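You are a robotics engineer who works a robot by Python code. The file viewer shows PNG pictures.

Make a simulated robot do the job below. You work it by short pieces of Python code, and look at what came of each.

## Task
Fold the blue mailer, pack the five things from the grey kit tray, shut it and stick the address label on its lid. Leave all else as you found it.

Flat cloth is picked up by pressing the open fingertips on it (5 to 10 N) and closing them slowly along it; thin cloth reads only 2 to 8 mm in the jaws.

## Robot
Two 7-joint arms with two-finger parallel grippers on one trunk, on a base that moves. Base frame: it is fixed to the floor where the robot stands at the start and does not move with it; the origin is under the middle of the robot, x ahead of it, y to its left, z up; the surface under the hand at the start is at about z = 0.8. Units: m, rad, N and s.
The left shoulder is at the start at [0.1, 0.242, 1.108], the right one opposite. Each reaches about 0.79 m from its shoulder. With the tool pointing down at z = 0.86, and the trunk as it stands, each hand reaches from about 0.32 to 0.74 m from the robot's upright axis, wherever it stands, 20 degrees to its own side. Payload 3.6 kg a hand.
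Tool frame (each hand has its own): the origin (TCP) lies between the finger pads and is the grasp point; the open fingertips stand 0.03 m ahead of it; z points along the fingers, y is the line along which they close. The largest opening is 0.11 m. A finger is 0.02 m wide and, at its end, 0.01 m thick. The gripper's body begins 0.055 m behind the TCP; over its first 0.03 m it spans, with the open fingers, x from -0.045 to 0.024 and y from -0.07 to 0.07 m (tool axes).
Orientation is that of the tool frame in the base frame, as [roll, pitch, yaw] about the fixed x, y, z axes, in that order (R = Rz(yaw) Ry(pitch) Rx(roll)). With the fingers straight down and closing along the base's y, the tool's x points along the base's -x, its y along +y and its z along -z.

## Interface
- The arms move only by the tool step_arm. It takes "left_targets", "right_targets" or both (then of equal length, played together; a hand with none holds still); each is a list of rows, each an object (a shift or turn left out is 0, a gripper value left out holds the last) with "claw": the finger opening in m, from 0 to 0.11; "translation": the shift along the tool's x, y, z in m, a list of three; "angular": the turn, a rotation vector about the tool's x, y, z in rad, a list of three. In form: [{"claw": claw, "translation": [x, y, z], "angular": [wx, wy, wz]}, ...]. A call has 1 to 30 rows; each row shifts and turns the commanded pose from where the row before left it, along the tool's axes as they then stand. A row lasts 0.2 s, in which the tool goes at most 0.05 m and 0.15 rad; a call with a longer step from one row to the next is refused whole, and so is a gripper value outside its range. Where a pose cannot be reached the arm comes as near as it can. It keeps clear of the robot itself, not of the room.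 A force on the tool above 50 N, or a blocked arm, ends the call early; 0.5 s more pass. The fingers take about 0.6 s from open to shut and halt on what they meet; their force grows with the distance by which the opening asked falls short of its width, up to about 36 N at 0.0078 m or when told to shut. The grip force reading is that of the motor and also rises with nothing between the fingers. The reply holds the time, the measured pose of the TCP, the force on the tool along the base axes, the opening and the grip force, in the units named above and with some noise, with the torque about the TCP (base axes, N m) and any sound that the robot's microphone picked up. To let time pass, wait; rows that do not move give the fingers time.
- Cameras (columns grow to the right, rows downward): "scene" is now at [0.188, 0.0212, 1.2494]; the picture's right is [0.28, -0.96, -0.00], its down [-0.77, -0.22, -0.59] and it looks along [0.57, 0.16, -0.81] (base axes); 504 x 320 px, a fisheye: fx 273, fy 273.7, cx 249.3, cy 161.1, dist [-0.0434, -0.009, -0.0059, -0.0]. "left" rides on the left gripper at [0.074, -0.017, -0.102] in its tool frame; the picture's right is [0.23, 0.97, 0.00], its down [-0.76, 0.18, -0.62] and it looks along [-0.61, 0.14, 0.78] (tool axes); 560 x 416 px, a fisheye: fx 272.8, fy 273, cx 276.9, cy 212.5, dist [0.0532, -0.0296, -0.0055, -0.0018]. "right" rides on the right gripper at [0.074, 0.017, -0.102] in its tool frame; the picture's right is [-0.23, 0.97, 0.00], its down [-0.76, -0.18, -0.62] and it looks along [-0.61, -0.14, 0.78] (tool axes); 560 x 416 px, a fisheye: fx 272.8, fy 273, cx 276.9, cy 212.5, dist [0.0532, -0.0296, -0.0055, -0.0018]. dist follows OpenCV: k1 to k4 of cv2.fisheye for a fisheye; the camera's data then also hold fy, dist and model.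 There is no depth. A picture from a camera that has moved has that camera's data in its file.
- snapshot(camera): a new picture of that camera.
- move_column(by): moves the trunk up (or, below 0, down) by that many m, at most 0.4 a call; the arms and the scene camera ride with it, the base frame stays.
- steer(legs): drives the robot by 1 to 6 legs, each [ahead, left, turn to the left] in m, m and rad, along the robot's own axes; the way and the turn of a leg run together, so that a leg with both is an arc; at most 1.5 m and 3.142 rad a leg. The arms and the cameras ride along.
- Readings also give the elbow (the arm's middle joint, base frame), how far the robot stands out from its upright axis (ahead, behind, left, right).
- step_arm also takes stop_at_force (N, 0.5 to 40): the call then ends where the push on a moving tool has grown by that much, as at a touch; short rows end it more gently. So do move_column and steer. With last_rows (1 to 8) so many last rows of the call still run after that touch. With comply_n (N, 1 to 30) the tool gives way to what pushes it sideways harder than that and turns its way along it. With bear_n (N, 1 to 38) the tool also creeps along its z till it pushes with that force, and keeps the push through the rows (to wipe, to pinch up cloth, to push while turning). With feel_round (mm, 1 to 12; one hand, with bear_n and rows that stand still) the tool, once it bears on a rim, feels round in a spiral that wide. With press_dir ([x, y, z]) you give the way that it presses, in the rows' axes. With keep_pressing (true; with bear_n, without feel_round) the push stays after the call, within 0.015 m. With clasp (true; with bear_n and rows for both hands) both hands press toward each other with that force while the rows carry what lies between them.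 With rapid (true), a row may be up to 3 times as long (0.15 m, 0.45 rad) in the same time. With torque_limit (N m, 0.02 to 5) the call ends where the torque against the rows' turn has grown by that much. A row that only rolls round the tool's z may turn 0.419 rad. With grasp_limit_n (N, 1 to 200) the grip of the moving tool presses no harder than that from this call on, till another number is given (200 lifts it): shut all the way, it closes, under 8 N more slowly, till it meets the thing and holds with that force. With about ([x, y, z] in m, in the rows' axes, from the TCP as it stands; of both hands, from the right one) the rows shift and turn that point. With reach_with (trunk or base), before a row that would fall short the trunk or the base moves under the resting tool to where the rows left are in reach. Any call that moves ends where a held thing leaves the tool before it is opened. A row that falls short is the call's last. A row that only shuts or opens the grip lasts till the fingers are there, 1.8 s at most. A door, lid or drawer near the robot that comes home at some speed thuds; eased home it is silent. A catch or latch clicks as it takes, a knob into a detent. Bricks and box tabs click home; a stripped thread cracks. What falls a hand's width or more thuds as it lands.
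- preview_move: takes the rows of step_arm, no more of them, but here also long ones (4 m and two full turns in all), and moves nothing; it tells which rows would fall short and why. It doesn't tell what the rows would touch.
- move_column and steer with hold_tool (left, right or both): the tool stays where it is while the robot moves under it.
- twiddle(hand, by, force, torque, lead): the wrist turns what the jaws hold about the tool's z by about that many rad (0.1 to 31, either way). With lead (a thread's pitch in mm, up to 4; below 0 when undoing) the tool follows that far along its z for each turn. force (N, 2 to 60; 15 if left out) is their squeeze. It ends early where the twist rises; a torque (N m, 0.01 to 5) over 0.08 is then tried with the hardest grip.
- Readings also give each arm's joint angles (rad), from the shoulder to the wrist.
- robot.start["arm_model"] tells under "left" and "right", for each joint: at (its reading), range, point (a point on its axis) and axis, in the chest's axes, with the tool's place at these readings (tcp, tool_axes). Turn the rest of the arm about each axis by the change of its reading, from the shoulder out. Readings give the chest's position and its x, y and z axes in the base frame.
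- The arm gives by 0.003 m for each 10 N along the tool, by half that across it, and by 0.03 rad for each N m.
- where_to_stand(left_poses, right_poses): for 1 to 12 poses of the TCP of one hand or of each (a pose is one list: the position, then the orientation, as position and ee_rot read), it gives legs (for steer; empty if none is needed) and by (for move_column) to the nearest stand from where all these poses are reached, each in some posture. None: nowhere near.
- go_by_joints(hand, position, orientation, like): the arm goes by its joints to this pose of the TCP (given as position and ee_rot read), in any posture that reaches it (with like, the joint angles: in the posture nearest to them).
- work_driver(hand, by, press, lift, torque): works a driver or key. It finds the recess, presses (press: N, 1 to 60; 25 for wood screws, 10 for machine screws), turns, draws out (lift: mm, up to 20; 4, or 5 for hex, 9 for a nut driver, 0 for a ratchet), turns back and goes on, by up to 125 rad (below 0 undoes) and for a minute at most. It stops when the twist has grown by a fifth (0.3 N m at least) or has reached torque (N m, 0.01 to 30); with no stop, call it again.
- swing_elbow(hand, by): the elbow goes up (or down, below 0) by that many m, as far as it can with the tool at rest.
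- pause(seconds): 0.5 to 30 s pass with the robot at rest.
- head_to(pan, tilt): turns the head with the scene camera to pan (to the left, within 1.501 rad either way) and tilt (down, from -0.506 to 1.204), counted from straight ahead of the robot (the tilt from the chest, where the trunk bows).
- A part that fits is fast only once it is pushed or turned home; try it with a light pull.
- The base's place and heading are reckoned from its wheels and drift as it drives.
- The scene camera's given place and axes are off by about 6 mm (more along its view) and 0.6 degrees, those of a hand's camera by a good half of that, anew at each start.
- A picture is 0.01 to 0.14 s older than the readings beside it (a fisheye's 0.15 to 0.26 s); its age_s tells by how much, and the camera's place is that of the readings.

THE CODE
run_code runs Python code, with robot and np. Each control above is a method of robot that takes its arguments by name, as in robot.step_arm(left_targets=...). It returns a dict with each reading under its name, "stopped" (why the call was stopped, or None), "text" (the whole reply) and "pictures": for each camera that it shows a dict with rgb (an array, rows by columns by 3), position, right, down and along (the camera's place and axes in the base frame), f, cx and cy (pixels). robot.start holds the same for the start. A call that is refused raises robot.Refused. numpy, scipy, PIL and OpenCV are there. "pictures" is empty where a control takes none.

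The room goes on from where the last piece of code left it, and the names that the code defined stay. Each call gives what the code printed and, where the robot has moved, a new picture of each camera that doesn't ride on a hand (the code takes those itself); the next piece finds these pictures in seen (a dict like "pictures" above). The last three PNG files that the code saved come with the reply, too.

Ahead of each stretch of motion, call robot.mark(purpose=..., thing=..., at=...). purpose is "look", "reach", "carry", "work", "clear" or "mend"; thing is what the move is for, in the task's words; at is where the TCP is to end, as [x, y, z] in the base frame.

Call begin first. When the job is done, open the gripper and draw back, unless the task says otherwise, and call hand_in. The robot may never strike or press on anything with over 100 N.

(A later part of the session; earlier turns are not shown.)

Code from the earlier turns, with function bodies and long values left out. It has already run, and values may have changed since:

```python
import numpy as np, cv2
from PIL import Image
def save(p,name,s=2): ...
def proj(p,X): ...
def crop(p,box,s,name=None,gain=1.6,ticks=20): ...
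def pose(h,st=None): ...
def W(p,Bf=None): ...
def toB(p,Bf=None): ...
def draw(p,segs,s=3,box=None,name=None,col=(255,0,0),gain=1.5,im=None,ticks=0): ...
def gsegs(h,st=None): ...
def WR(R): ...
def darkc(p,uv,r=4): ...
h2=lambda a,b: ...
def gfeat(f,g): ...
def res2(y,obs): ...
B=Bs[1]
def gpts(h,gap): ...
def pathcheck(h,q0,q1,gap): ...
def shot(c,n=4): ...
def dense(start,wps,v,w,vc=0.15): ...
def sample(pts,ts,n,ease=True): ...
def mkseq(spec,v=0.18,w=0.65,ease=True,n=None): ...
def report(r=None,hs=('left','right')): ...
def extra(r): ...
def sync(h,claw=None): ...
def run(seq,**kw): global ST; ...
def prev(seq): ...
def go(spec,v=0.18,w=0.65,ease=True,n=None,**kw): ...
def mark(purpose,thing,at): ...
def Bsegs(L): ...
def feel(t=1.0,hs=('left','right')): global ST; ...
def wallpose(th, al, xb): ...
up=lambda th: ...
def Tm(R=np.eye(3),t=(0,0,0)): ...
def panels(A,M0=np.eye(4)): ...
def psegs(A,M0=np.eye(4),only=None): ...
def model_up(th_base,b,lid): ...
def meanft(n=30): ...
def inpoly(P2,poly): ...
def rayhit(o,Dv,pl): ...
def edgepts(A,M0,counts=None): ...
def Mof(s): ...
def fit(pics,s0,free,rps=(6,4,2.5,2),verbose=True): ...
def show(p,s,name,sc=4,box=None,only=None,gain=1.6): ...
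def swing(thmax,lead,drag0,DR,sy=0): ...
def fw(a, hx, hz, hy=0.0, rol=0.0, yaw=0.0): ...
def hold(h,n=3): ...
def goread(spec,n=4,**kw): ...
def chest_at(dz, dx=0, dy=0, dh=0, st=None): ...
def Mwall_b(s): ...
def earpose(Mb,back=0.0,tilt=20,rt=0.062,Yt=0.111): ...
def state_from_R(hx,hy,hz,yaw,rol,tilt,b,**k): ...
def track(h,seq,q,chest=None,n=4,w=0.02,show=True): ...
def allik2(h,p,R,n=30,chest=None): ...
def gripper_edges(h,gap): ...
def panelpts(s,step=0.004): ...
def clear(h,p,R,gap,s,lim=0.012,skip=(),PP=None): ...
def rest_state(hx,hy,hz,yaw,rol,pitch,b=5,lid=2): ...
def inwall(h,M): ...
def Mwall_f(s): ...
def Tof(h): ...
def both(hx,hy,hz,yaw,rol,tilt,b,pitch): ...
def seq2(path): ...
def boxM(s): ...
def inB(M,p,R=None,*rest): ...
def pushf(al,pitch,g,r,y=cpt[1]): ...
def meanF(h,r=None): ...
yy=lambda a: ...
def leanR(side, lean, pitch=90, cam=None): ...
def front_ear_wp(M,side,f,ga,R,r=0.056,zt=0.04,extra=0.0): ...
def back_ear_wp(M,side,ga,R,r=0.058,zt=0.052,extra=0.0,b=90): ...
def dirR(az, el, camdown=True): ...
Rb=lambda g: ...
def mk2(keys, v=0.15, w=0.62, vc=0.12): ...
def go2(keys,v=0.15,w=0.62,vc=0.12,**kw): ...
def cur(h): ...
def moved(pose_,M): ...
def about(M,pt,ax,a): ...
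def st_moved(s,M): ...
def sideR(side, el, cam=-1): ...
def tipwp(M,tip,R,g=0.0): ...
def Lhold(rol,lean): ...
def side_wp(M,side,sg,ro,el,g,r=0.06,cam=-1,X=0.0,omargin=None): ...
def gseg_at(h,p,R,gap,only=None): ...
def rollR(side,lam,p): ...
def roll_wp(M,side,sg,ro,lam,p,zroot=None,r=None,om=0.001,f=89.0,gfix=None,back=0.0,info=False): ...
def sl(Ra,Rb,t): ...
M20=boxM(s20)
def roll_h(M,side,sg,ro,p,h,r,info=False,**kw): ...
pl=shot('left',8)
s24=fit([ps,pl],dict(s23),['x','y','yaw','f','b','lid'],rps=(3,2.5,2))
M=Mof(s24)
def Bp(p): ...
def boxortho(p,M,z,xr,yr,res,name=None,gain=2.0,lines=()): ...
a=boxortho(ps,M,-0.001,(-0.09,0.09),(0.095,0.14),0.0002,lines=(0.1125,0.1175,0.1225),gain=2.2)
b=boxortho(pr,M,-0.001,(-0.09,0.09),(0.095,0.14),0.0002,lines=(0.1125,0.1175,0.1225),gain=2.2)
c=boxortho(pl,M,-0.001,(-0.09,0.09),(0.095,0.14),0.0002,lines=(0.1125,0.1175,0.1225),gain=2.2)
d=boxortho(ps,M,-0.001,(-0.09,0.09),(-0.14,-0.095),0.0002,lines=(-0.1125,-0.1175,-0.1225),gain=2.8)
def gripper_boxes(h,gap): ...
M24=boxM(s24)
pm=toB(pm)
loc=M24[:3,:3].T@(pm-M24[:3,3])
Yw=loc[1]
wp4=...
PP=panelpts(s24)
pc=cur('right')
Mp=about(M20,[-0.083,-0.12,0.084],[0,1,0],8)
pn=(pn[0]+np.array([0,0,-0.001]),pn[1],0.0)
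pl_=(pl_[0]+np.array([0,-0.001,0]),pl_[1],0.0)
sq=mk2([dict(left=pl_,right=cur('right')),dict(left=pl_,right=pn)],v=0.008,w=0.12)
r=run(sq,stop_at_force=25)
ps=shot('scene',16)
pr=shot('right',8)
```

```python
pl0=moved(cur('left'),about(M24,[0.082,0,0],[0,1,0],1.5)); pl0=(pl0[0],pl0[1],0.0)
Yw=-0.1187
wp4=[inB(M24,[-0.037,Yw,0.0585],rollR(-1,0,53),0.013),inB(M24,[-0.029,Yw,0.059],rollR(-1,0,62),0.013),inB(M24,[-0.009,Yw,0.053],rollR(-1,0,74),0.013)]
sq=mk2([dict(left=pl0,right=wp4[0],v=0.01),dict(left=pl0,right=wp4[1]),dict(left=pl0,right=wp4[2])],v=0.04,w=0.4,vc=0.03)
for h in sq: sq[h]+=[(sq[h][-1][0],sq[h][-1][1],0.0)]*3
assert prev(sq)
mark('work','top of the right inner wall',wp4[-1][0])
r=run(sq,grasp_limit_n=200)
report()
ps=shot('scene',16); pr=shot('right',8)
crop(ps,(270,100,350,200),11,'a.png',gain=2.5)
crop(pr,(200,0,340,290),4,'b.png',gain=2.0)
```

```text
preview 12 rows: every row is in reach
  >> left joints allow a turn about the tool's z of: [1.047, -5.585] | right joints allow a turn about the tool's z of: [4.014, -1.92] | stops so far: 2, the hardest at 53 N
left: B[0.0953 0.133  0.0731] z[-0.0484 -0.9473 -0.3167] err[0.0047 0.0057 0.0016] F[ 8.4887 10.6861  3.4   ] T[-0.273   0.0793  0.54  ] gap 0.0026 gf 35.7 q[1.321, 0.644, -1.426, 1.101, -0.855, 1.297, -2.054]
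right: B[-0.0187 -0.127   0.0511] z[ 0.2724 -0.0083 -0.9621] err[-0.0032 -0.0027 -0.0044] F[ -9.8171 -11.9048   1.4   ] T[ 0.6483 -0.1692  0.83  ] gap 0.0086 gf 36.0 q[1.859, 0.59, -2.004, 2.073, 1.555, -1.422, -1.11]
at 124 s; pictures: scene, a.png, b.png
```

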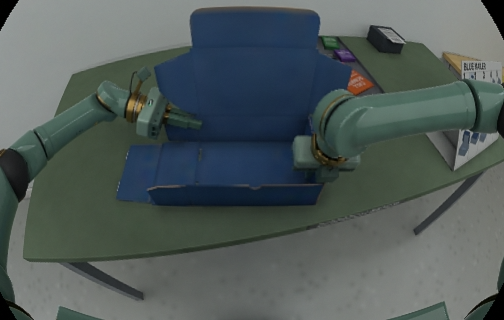

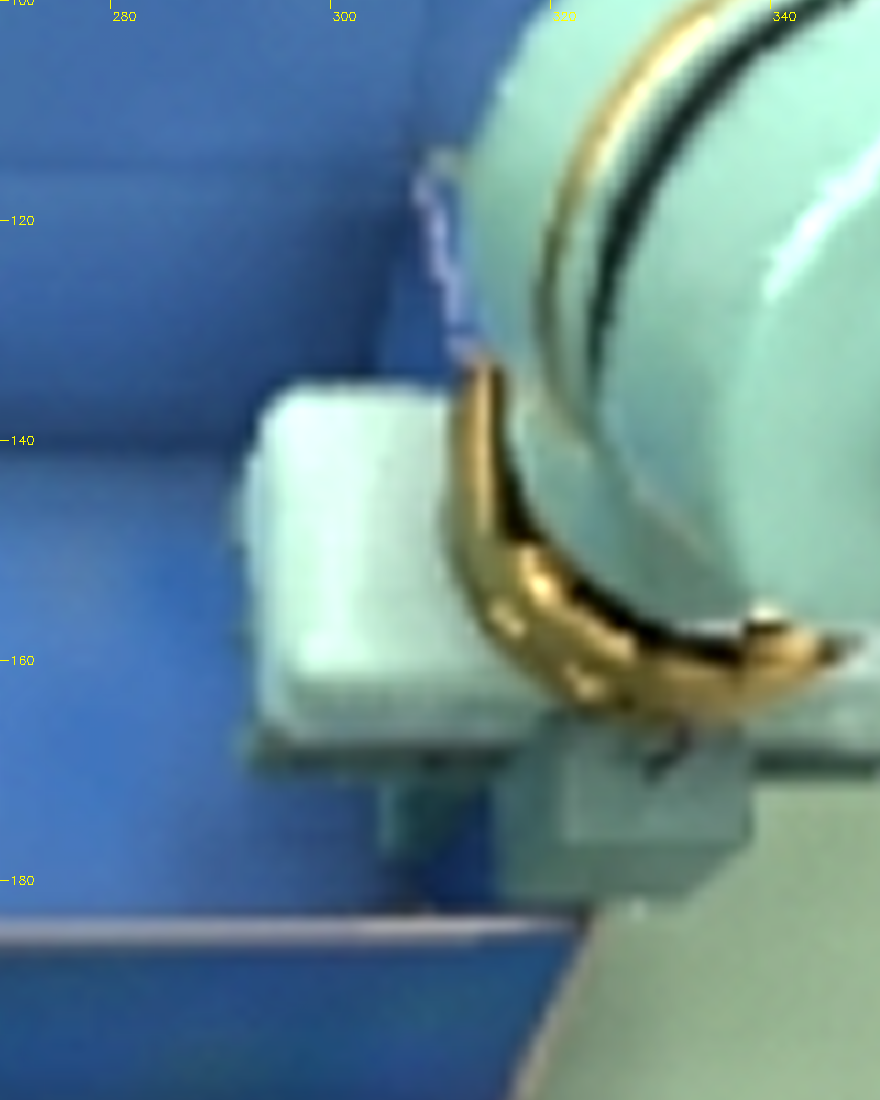

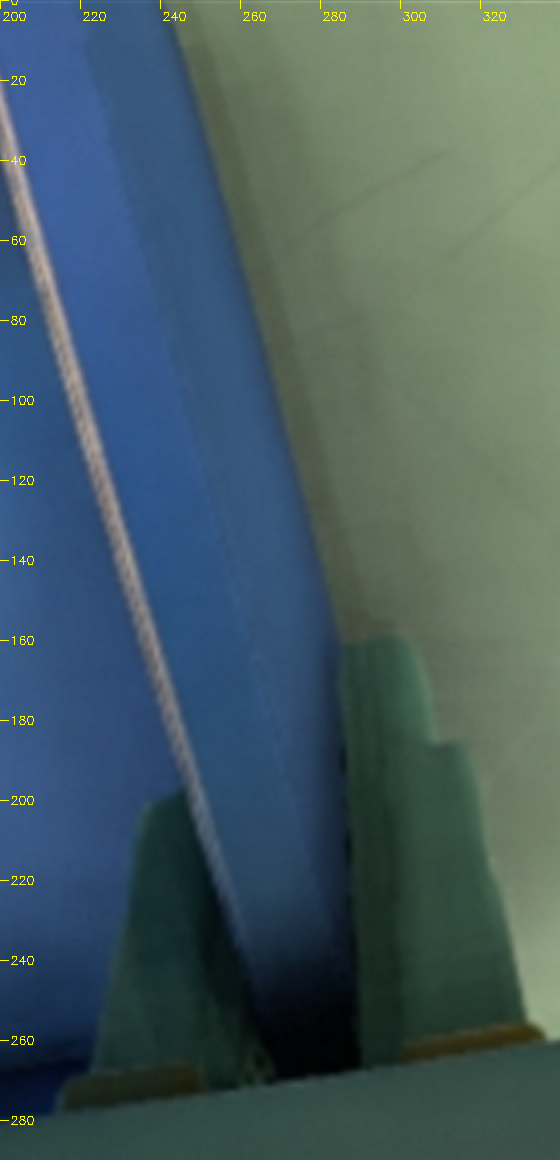

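```python
ps=shot('scene',8); pl=shot('left',6); pr=shot('right',6)
s25=fit([ps,pl],dict(s24,x=0.008,y=-0.004,yaw=0),['x','y','yaw','f','b','lid','rol','pit'],rps=(8,6,4,2.5,2))
show(ps,s25,'a.png'); show(pr,s25,'b.png',sc=2,box=(0,0,560,416)); show(pl,s25,'c.png',sc=2,box=(0,0,560,416))
M25=Mof(s25); pm,Rm=pose('right'); print('tcp in box',M25[:3,:3].T@(toB(pm)-M25[:3,3]),'y axis',M25[:3,:3].T@B[1].T@Rm[:,1])
```

```text
[188, 92] med px 0.27 x=0.0085, y=-0.0065, yaw=0.4(0.1), f=93.0(0.7), b=90.4(0.5), lid=-1.4(0.8), rol=-0.1(0.1), pit=2.8(0.4)
tcp in box [-0.0304 -0.1204  0.0469] y axis [-0.0284 -0.9996 -0.0014]
at 124 s; pictures: a.png, b.png, c.png
```

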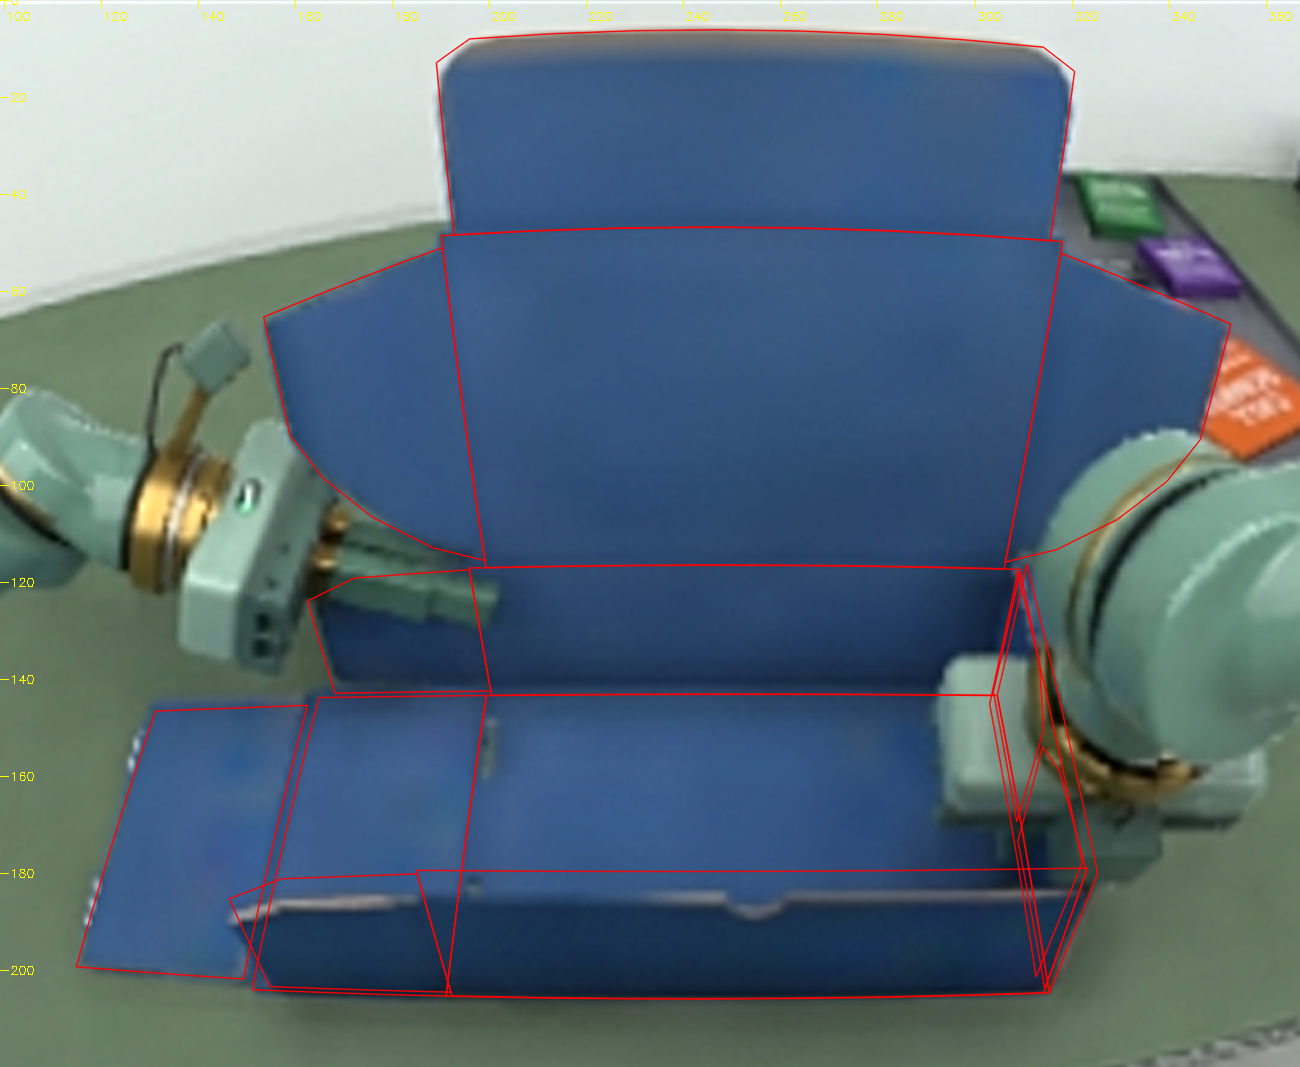

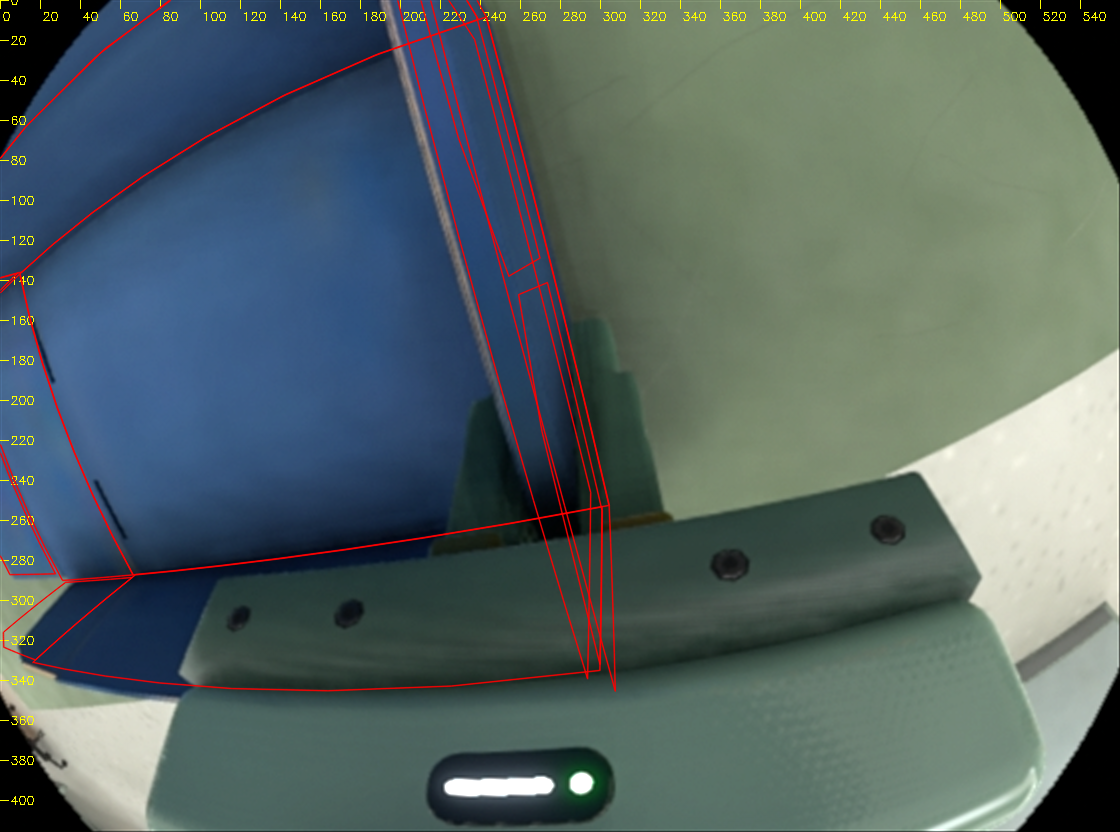

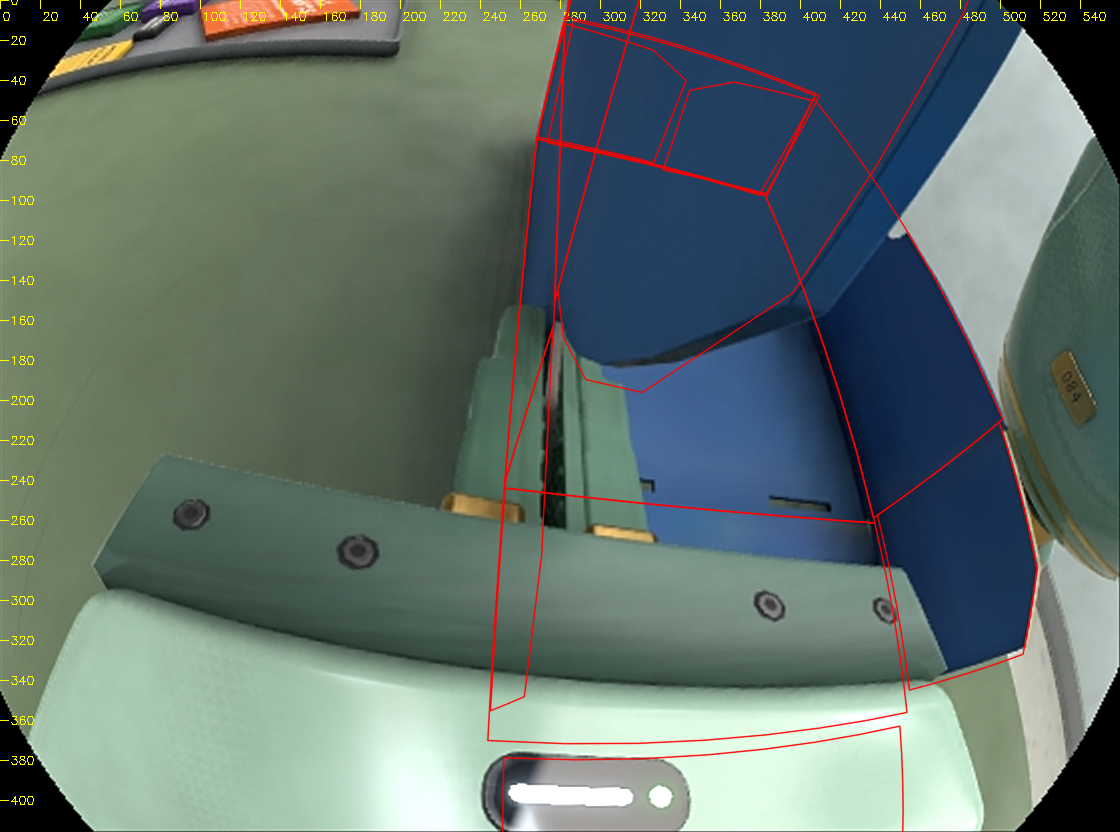

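```python
pc=cur('right')
p1=(pc[0]+np.array([-0.0145,0.0,-0.001]),pc[1],0.0)
mark('mend','blue mailer',p1[0])
r=go({'right':[p1]},v=0.03); report(hs=['left'])
p2=(p1[0]+np.array([-0.001,0,-0.016]),M24[:3,:3]@rollR(-1,0,77),0.0)
mark('work','top of the right inner wall',p2[0])
sq={'right':hold('right',2)+mkseq({'right':[p2]},v=0.008,w=0.1,ease=False)['right']}
r=run(sq,grasp_limit_n=9,stop_at_force=30); report()
ps=shot('scene',16); pr=shot('right',8); pl=shot('left',4)
crop(ps,(270,100,350,200),11,'a.png',gain=2.5)
crop(pr,(180,0,340,290),4,'b.png',gain=2.0)
```

```text
preview 3 rows: every row is in reach
  >> right joints allow a turn about the tool's z of: [4.014, -1.92] | stops so far: 2, the hardest at 53 N
right: B[-0.0297 -0.1243  0.0522] z[ 0.2729 -0.0188 -0.9619] err[ 0.0002  0.     -0.0023] F[-3.183 -2.988  0.8  ] T[ 0.4096 -0.0428  0.26  ] gap 0.0086 gf 35.7 q[1.866, 0.586, -2.014, 2.112, 1.55, -1.443, -1.042]
left: B[0.0915 0.128  0.0719] z[-0.0667 -0.9463 -0.3164] err[0.0009 0.0007 0.0004] F[3.133 4.38  4.5  ] T[-0.1088  0.1276  0.2   ] gap 0.0024 gf 35.9 q[1.325, 0.637, -1.429, 1.103, -0.859, 1.306, -2.056]
  >> right joints allow a turn about the tool's z of: [4.014, -1.92] | stops so far: 2, the hardest at 53 N
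left: B[0.0912 0.1279 0.0719] z[-0.0626 -0.9462 -0.3176] err[0.0006 0.0007 0.0004] F[6.5081 4.6233 3.7   ] T[-0.1075  0.0737  0.23  ] gap 0.0024 gf 35.8 q[1.323, 0.635, -1.431, 1.1, -0.859, 1.304, -2.056]
right: B[-0.0294 -0.1262  0.0416] z[ 0.2237 -0.0136 -0.9746] err[ 0.0015 -0.0019  0.0031] F[-3.3847 -5.5744 19.9   ] T[ 0.4963 -0.0167  0.21  ] gap 0.0089 gf 10.4 q[1.838, 0.579, -2.009, 2.063, 1.588, -1.421, -1.108]
at 127 s; pictures: scene, a.png, b.png
```

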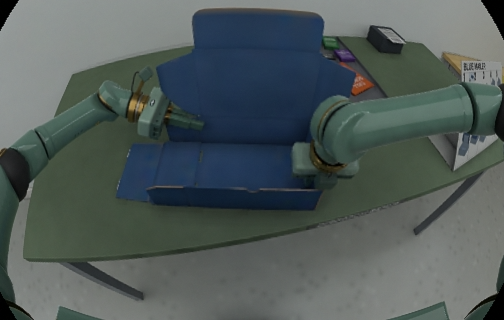

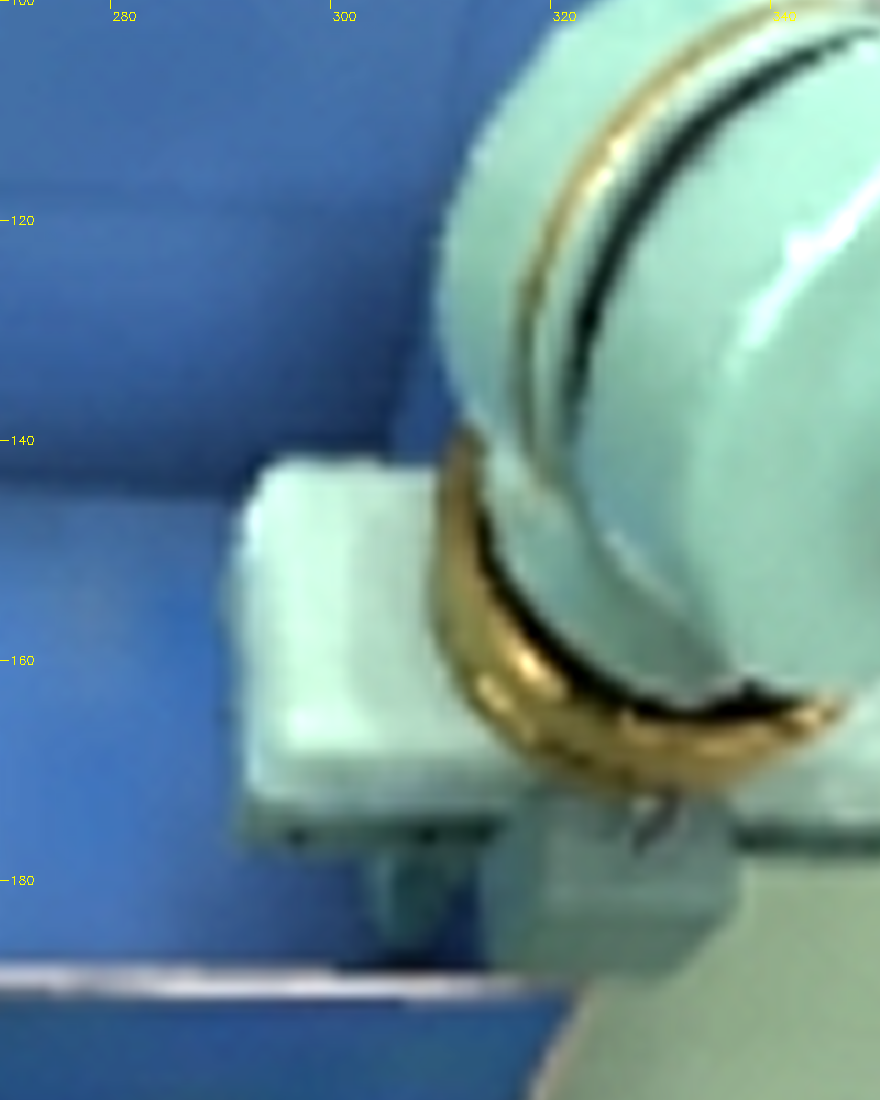

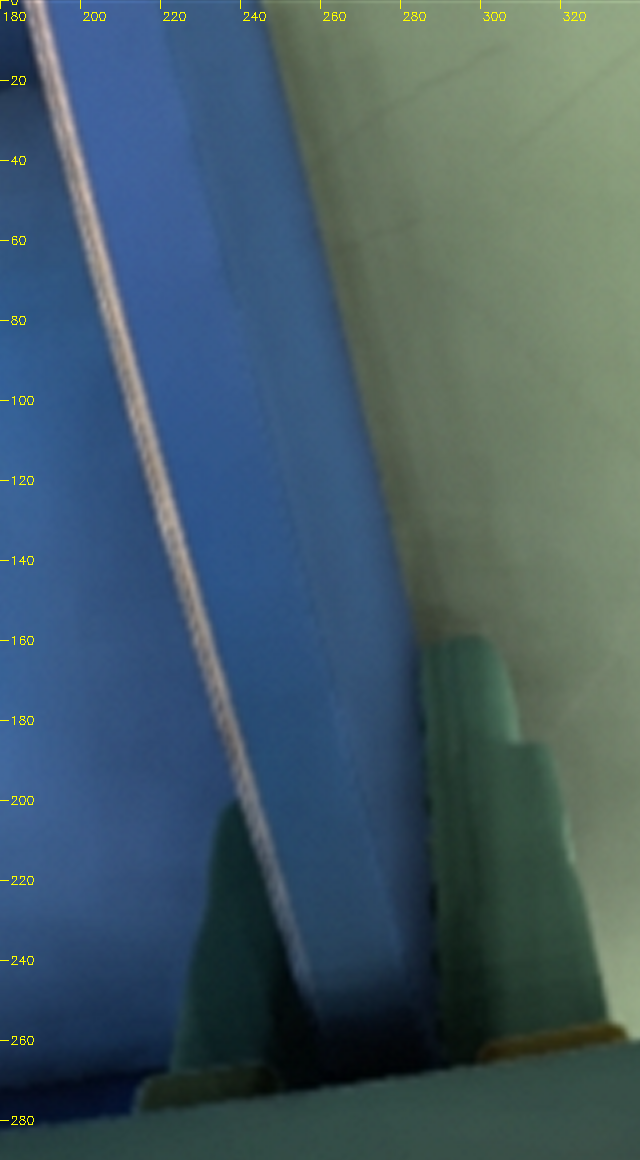

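```python
pc=cur('right')
p2=(pc[0]+np.array([-0.002,-0.0035,-0.001]),pc[1],0.0)
p3=(p2[0]+np.array([0,0,-0.007]),pc[1],0.0)
mark('work','top of the right inner wall',p3[0])
sq=mkseq({'right':[p2,p3]},v=0.006,w=0.1,ease=False); sq['right']+=[sq['right'][-1]]*2
r=run(sq,stop_at_force=20); report()
print(r['text'][-200:])
ps=shot('scene',16); pr=shot('right',8); pl=shot('left',4)
crop(ps,(270,100,350,200),11,'a.png',gain=2.5)
crop(pr,(180,0,340,290),4,'b.png',gain=2.0)
```

```text
>> right joints allow a turn about the tool's z of: [4.014, -1.92] | stops so far: 2, the hardest at 53 N
left: B[0.0904 0.1272 0.0719] z[-0.0618 -0.9467 -0.3161] err[-0.0002 -0.0001  0.0004] F[4.3383 2.8283 3.9   ] T[-0.0448 -0.0735  0.22  ] gap 0.0024 gf 36.4 q[1.323, 0.637, -1.429, 1.107, -0.86, 1.299, -2.056]
right: B[-0.0312 -0.1262  0.0378] z[ 0.2108 -0.0194 -0.9773] err[0.0018 0.0016 0.0073] F[ 2.5811  4.1446 28.5   ] T[ 0.2006  0.5748 -0.01  ] gap 0.0096 gf 11.6 q[1.833, 0.576, -2.012, 2.053, 1.599, -1.421, -1.11]
chest position: [0.0942, 0.5566, 1.1347]
chest axes: [[0.9025, -0.382, -0.1988], [0.3896, 0.921, -0.0011], [0.1835, -0.0765, 0.98]]
head pan, tilt: [-0.002, 0.948]
stops so far: 2, the hardest at 53 N
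at 131 s; pictures: scene, a.png, b.png
```

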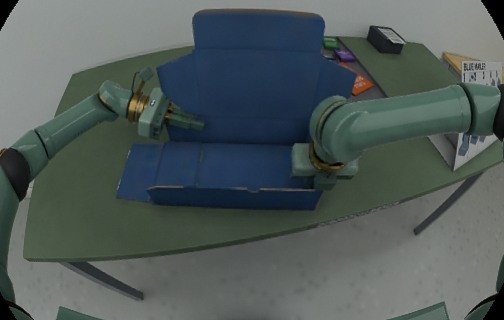

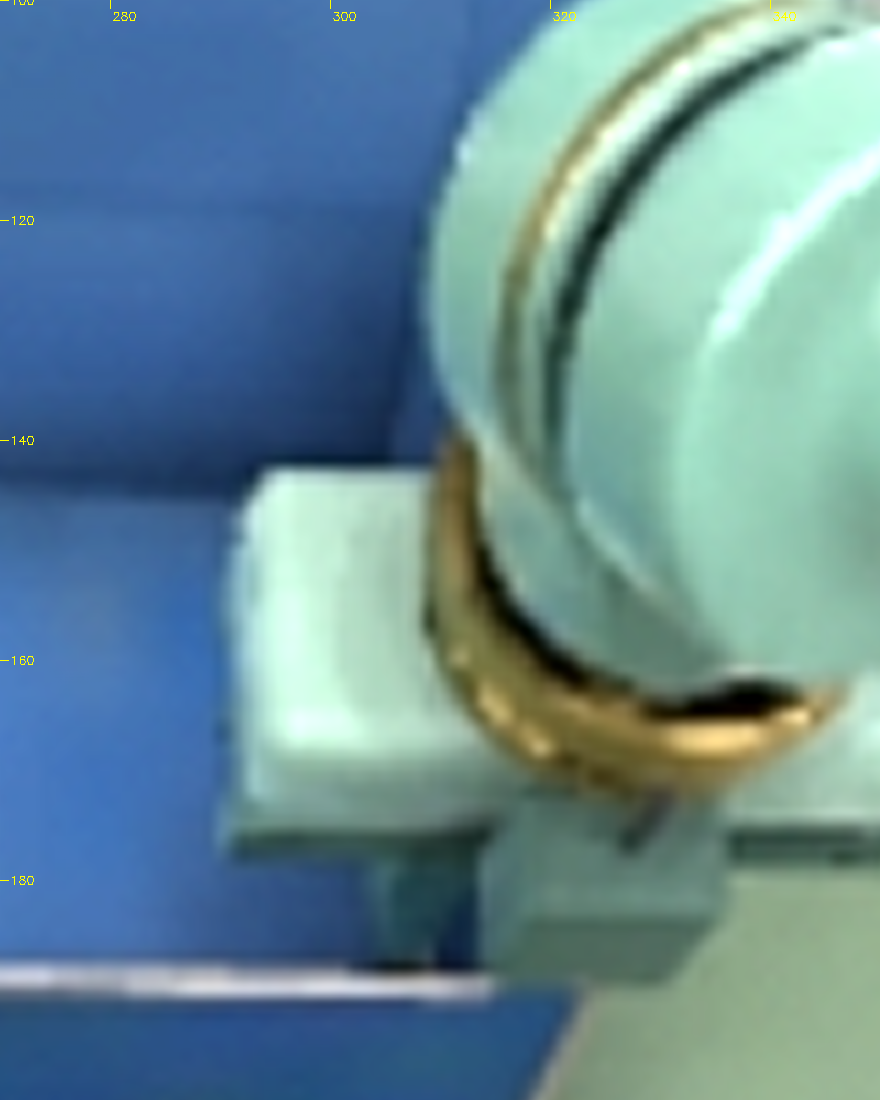

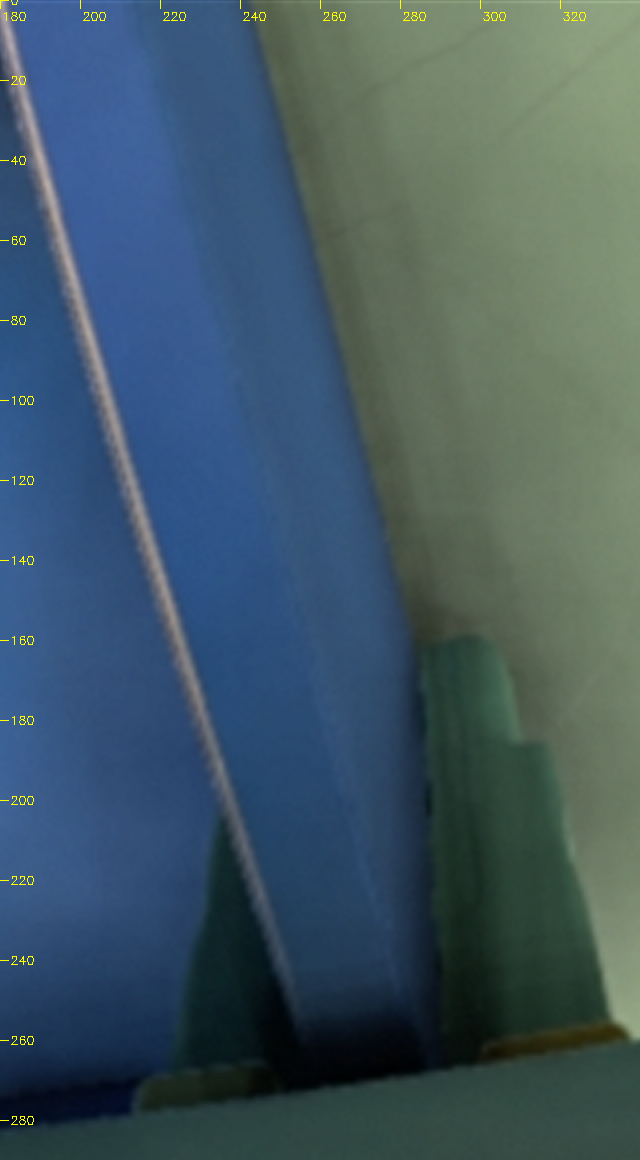

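```python
r=run({'right':hold('right',4)},grasp_limit_n=200); report()
print(r['text'][-200:]); print(meanF('right'))
ps=shot('scene',16); pr=shot('right',8); pl=shot('left',4)
crop(ps,(270,100,350,200),11,'a.png',gain=2.5)
crop(pr,(180,0,340,290),4,'b.png',gain=2.0)
```

```text
>> right joints allow a turn about the tool's z of: [4.014, -1.92] | stops so far: 2, the hardest at 53 N
left: B[0.0903 0.1271 0.0719] z[-0.0619 -0.9461 -0.318 ] err[-0.0003 -0.0001  0.0004] F[2.6676 1.1375 4.7   ] T[-0.0342 -0.0472  0.21  ] gap 0.0024 gf 35.9 q[1.323, 0.637, -1.429, 1.107, -0.86, 1.299, -2.056]
right: B[-0.0312 -0.1263  0.0373] z[ 0.2108 -0.0174 -0.9774] err[0.0017 0.0015 0.0068] F[ 4.1178  4.365  28.2   ] T[ 0.2046  0.5656 -0.04  ] gap 0.0092 gf 35.9 q[1.831, 0.578, -2.011, 2.054, 1.595, -1.417, -1.112]

chest position: [0.0944, 0.5566, 1.1347]
chest axes: [[0.9025, -0.3819, -0.199], [0.3895, 0.921, -0.001], [0.1837, -0.0766, 0.98]]
head pan, tilt: [-0.002, 0.948]
stops so far: 2, the hardest at 53 N
[ 4.1194  3.8004 28.05  ]
at 132 s; pictures: scene, a.png, b.png
```

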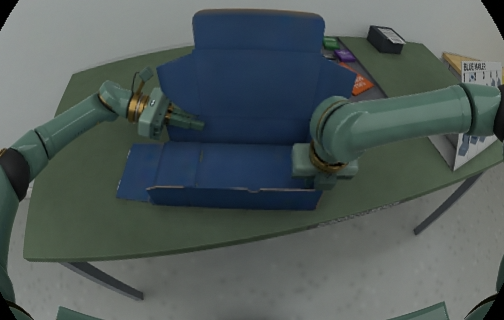

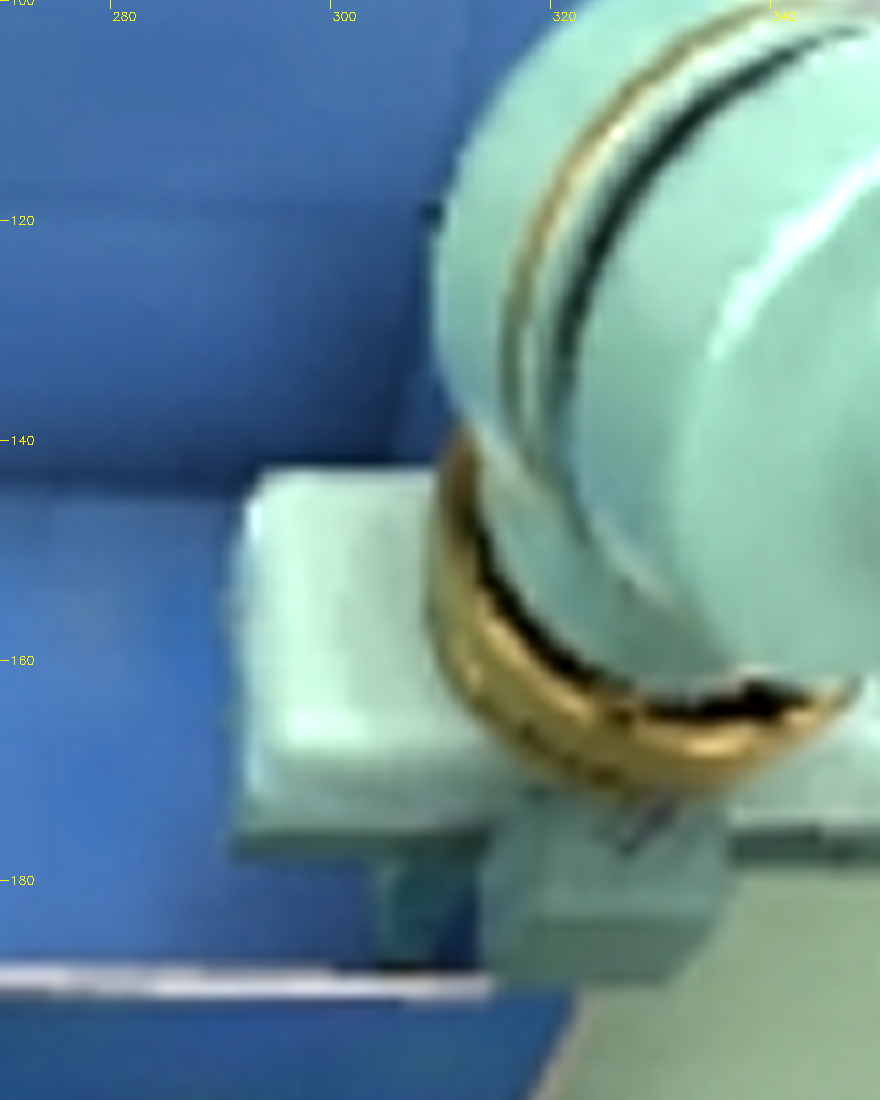

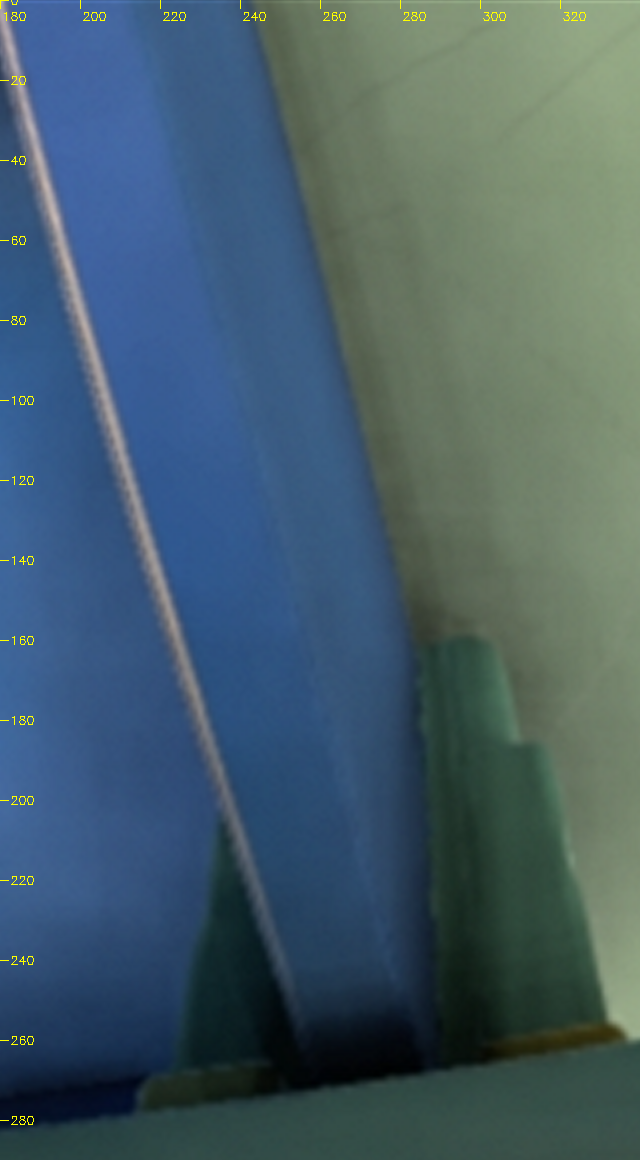

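```python
pc=cur('right')
p3=(pc[0]+np.array([0.001,0,-0.007]),pc[1],0.0)
mark('work','top of the right inner wall',p3[0])
sq=mkseq({'right':[p3]},v=0.006,w=0.1,ease=False); sq['right']=hold('right',2)+sq['right']+[sq['right'][-1]]*3
r=run(sq,stop_at_force=16,grasp_limit_n=6); report()
print(r['text'][-200:])
ps=shot('scene',16); pr=shot('right',8); pl=shot('left',4)
crop(ps,(270,100,350,200),11,'a.png',gain=2.5)
crop(pr,(180,0,340,290),4,'b.png',gain=2.0)
```

```text
>> right joints allow a turn about the tool's z of: [4.014, -1.745] | stops so far: 2, the hardest at 53 N | stopped in row 9 (right hand): the force on the tool changed by as much as was asked; the commanded pose now lies on the row's line, as far along as the tool got
STOPPED stopped in row 9 (right hand): the force on the tool changed by as much as was asked; the commanded pose now lies on the row's line, as far along as the tool got
left: B[0.0923 0.1284 0.0713] z[-0.0582 -0.947  -0.3161] err[ 0.0017  0.0012 -0.0002] F[0.4884 1.4041 4.2   ] T[0.1144 0.114  0.15  ] gap 0.0024 gf 35.7 q[1.323, 0.641, -1.428, 1.112, -0.859, 1.293, -2.051]
right: B[-0.0297 -0.1265  0.0361] z[ 0.1866 -0.0107 -0.9824] err[0. 0. 0.] F[-1.2986  0.7508  1.8   ] T[0.0978 0.357  0.01  ] gap 0.0093 gf 7.8 q[1.831, 0.579, -2.005, 2.04, 1.627, -1.41, -1.145]
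]
stops so far: 2, the hardest at 53 N
stopped in row 9 (right hand): the force on the tool changed by as much as was asked; the commanded pose now lies on the row's line, as far along as the tool got
at 134 s; pictures: scene, a.png, b.png
```

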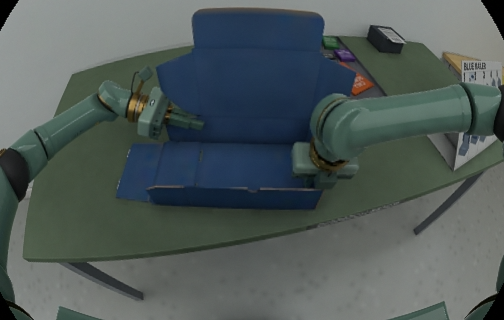

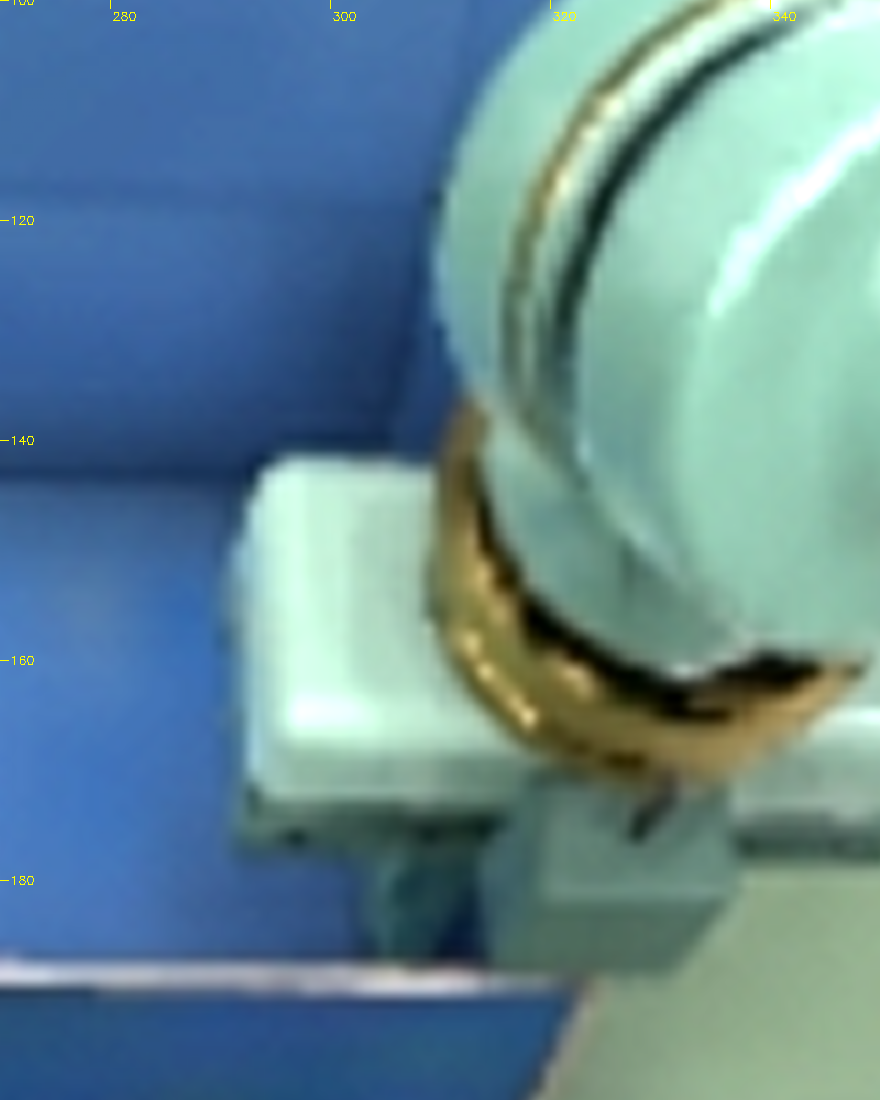

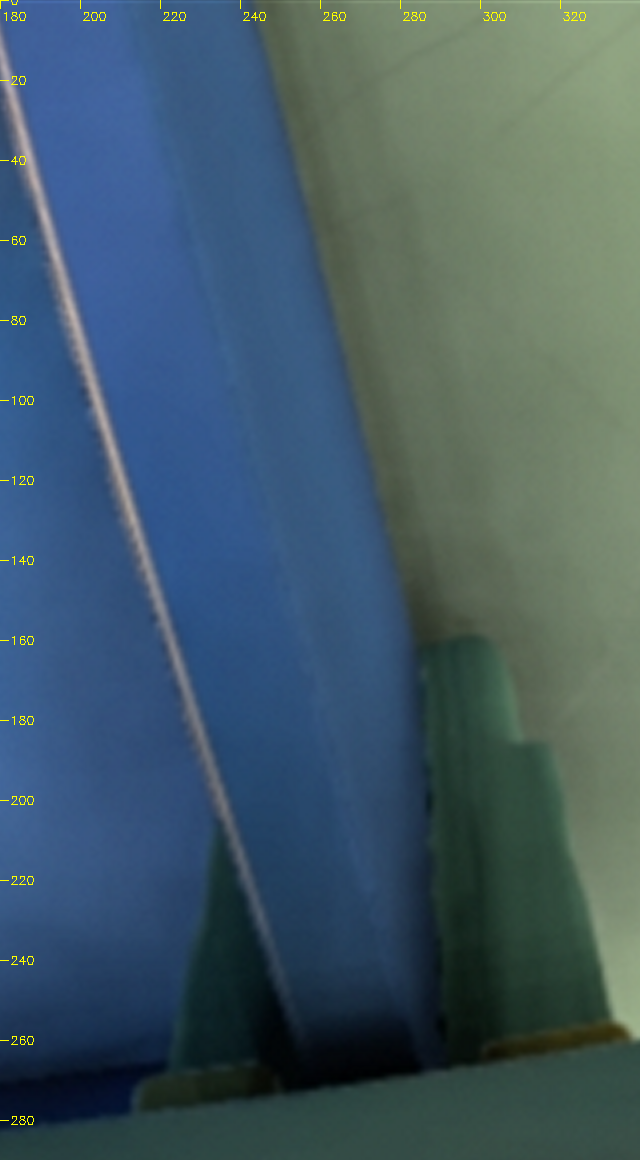

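```python
pc=cur('right')
p4=(pc[0]+np.array([0,0.002,0.003]),pc[1],0.024)
p5=(pc[0]+np.array([0,0.002,0.012]),pc[1],0.024)
mark('work','check the tabs of the right inner wall',p5[0])
sq=mk2([dict(right=p4),dict(right=p5)],v=0.03,vc=0.05); sq['right']+=[sq['right'][-1]]*2
r=run(sq,grasp_limit_n=200); report()
print(r['text'][-200:])
ps=shot('scene',16); pr=shot('right',8); pl=shot('left',4)
crop(ps,(270,100,350,200),11,'a.png',gain=2.5)
crop(pr,(160,0,360,300),4,'b.png',gain=2.0); save(ps,'s.png',3)
```

```text
>> right joints allow a turn about the tool's z of: [4.014, -1.745] | stops so far: 2, the hardest at 53 N
left: B[0.0923 0.1284 0.0713] z[-0.0601 -0.9472 -0.3151] err[ 0.0017  0.0012 -0.0002] F[0.9334 0.6154 4.9   ] T[0.0593 0.0905 0.07  ] gap 0.0024 gf 36.0 q[1.321, 0.639, -1.428, 1.108, -0.859, 1.295, -2.054]
right: B[-0.0313 -0.1241  0.0461] z[ 0.1944 -0.0118 -0.9808] err[-0.0016  0.0004 -0.002 ] F[-1.0118 -0.4315 -0.4   ] T[-0.0289 -0.0341  0.03  ] gap 0.0241 gf 0.1 q[1.852, 0.578, -1.998, 2.054, 1.646, -1.424, -1.127]
61]
chest position: [0.0949, 0.5551, 1.1335]
chest axes: [[0.9024, -0.3816, -0.2], [0.3895, 0.921, 0.0], [0.1842, -0.0779, 0.9798]]
head pan, tilt: [-0.002, 0.948]
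stops so far: 2, the hardest at 53 N
at 136 s; pictures: scene, a.png, b.png, s.png
```

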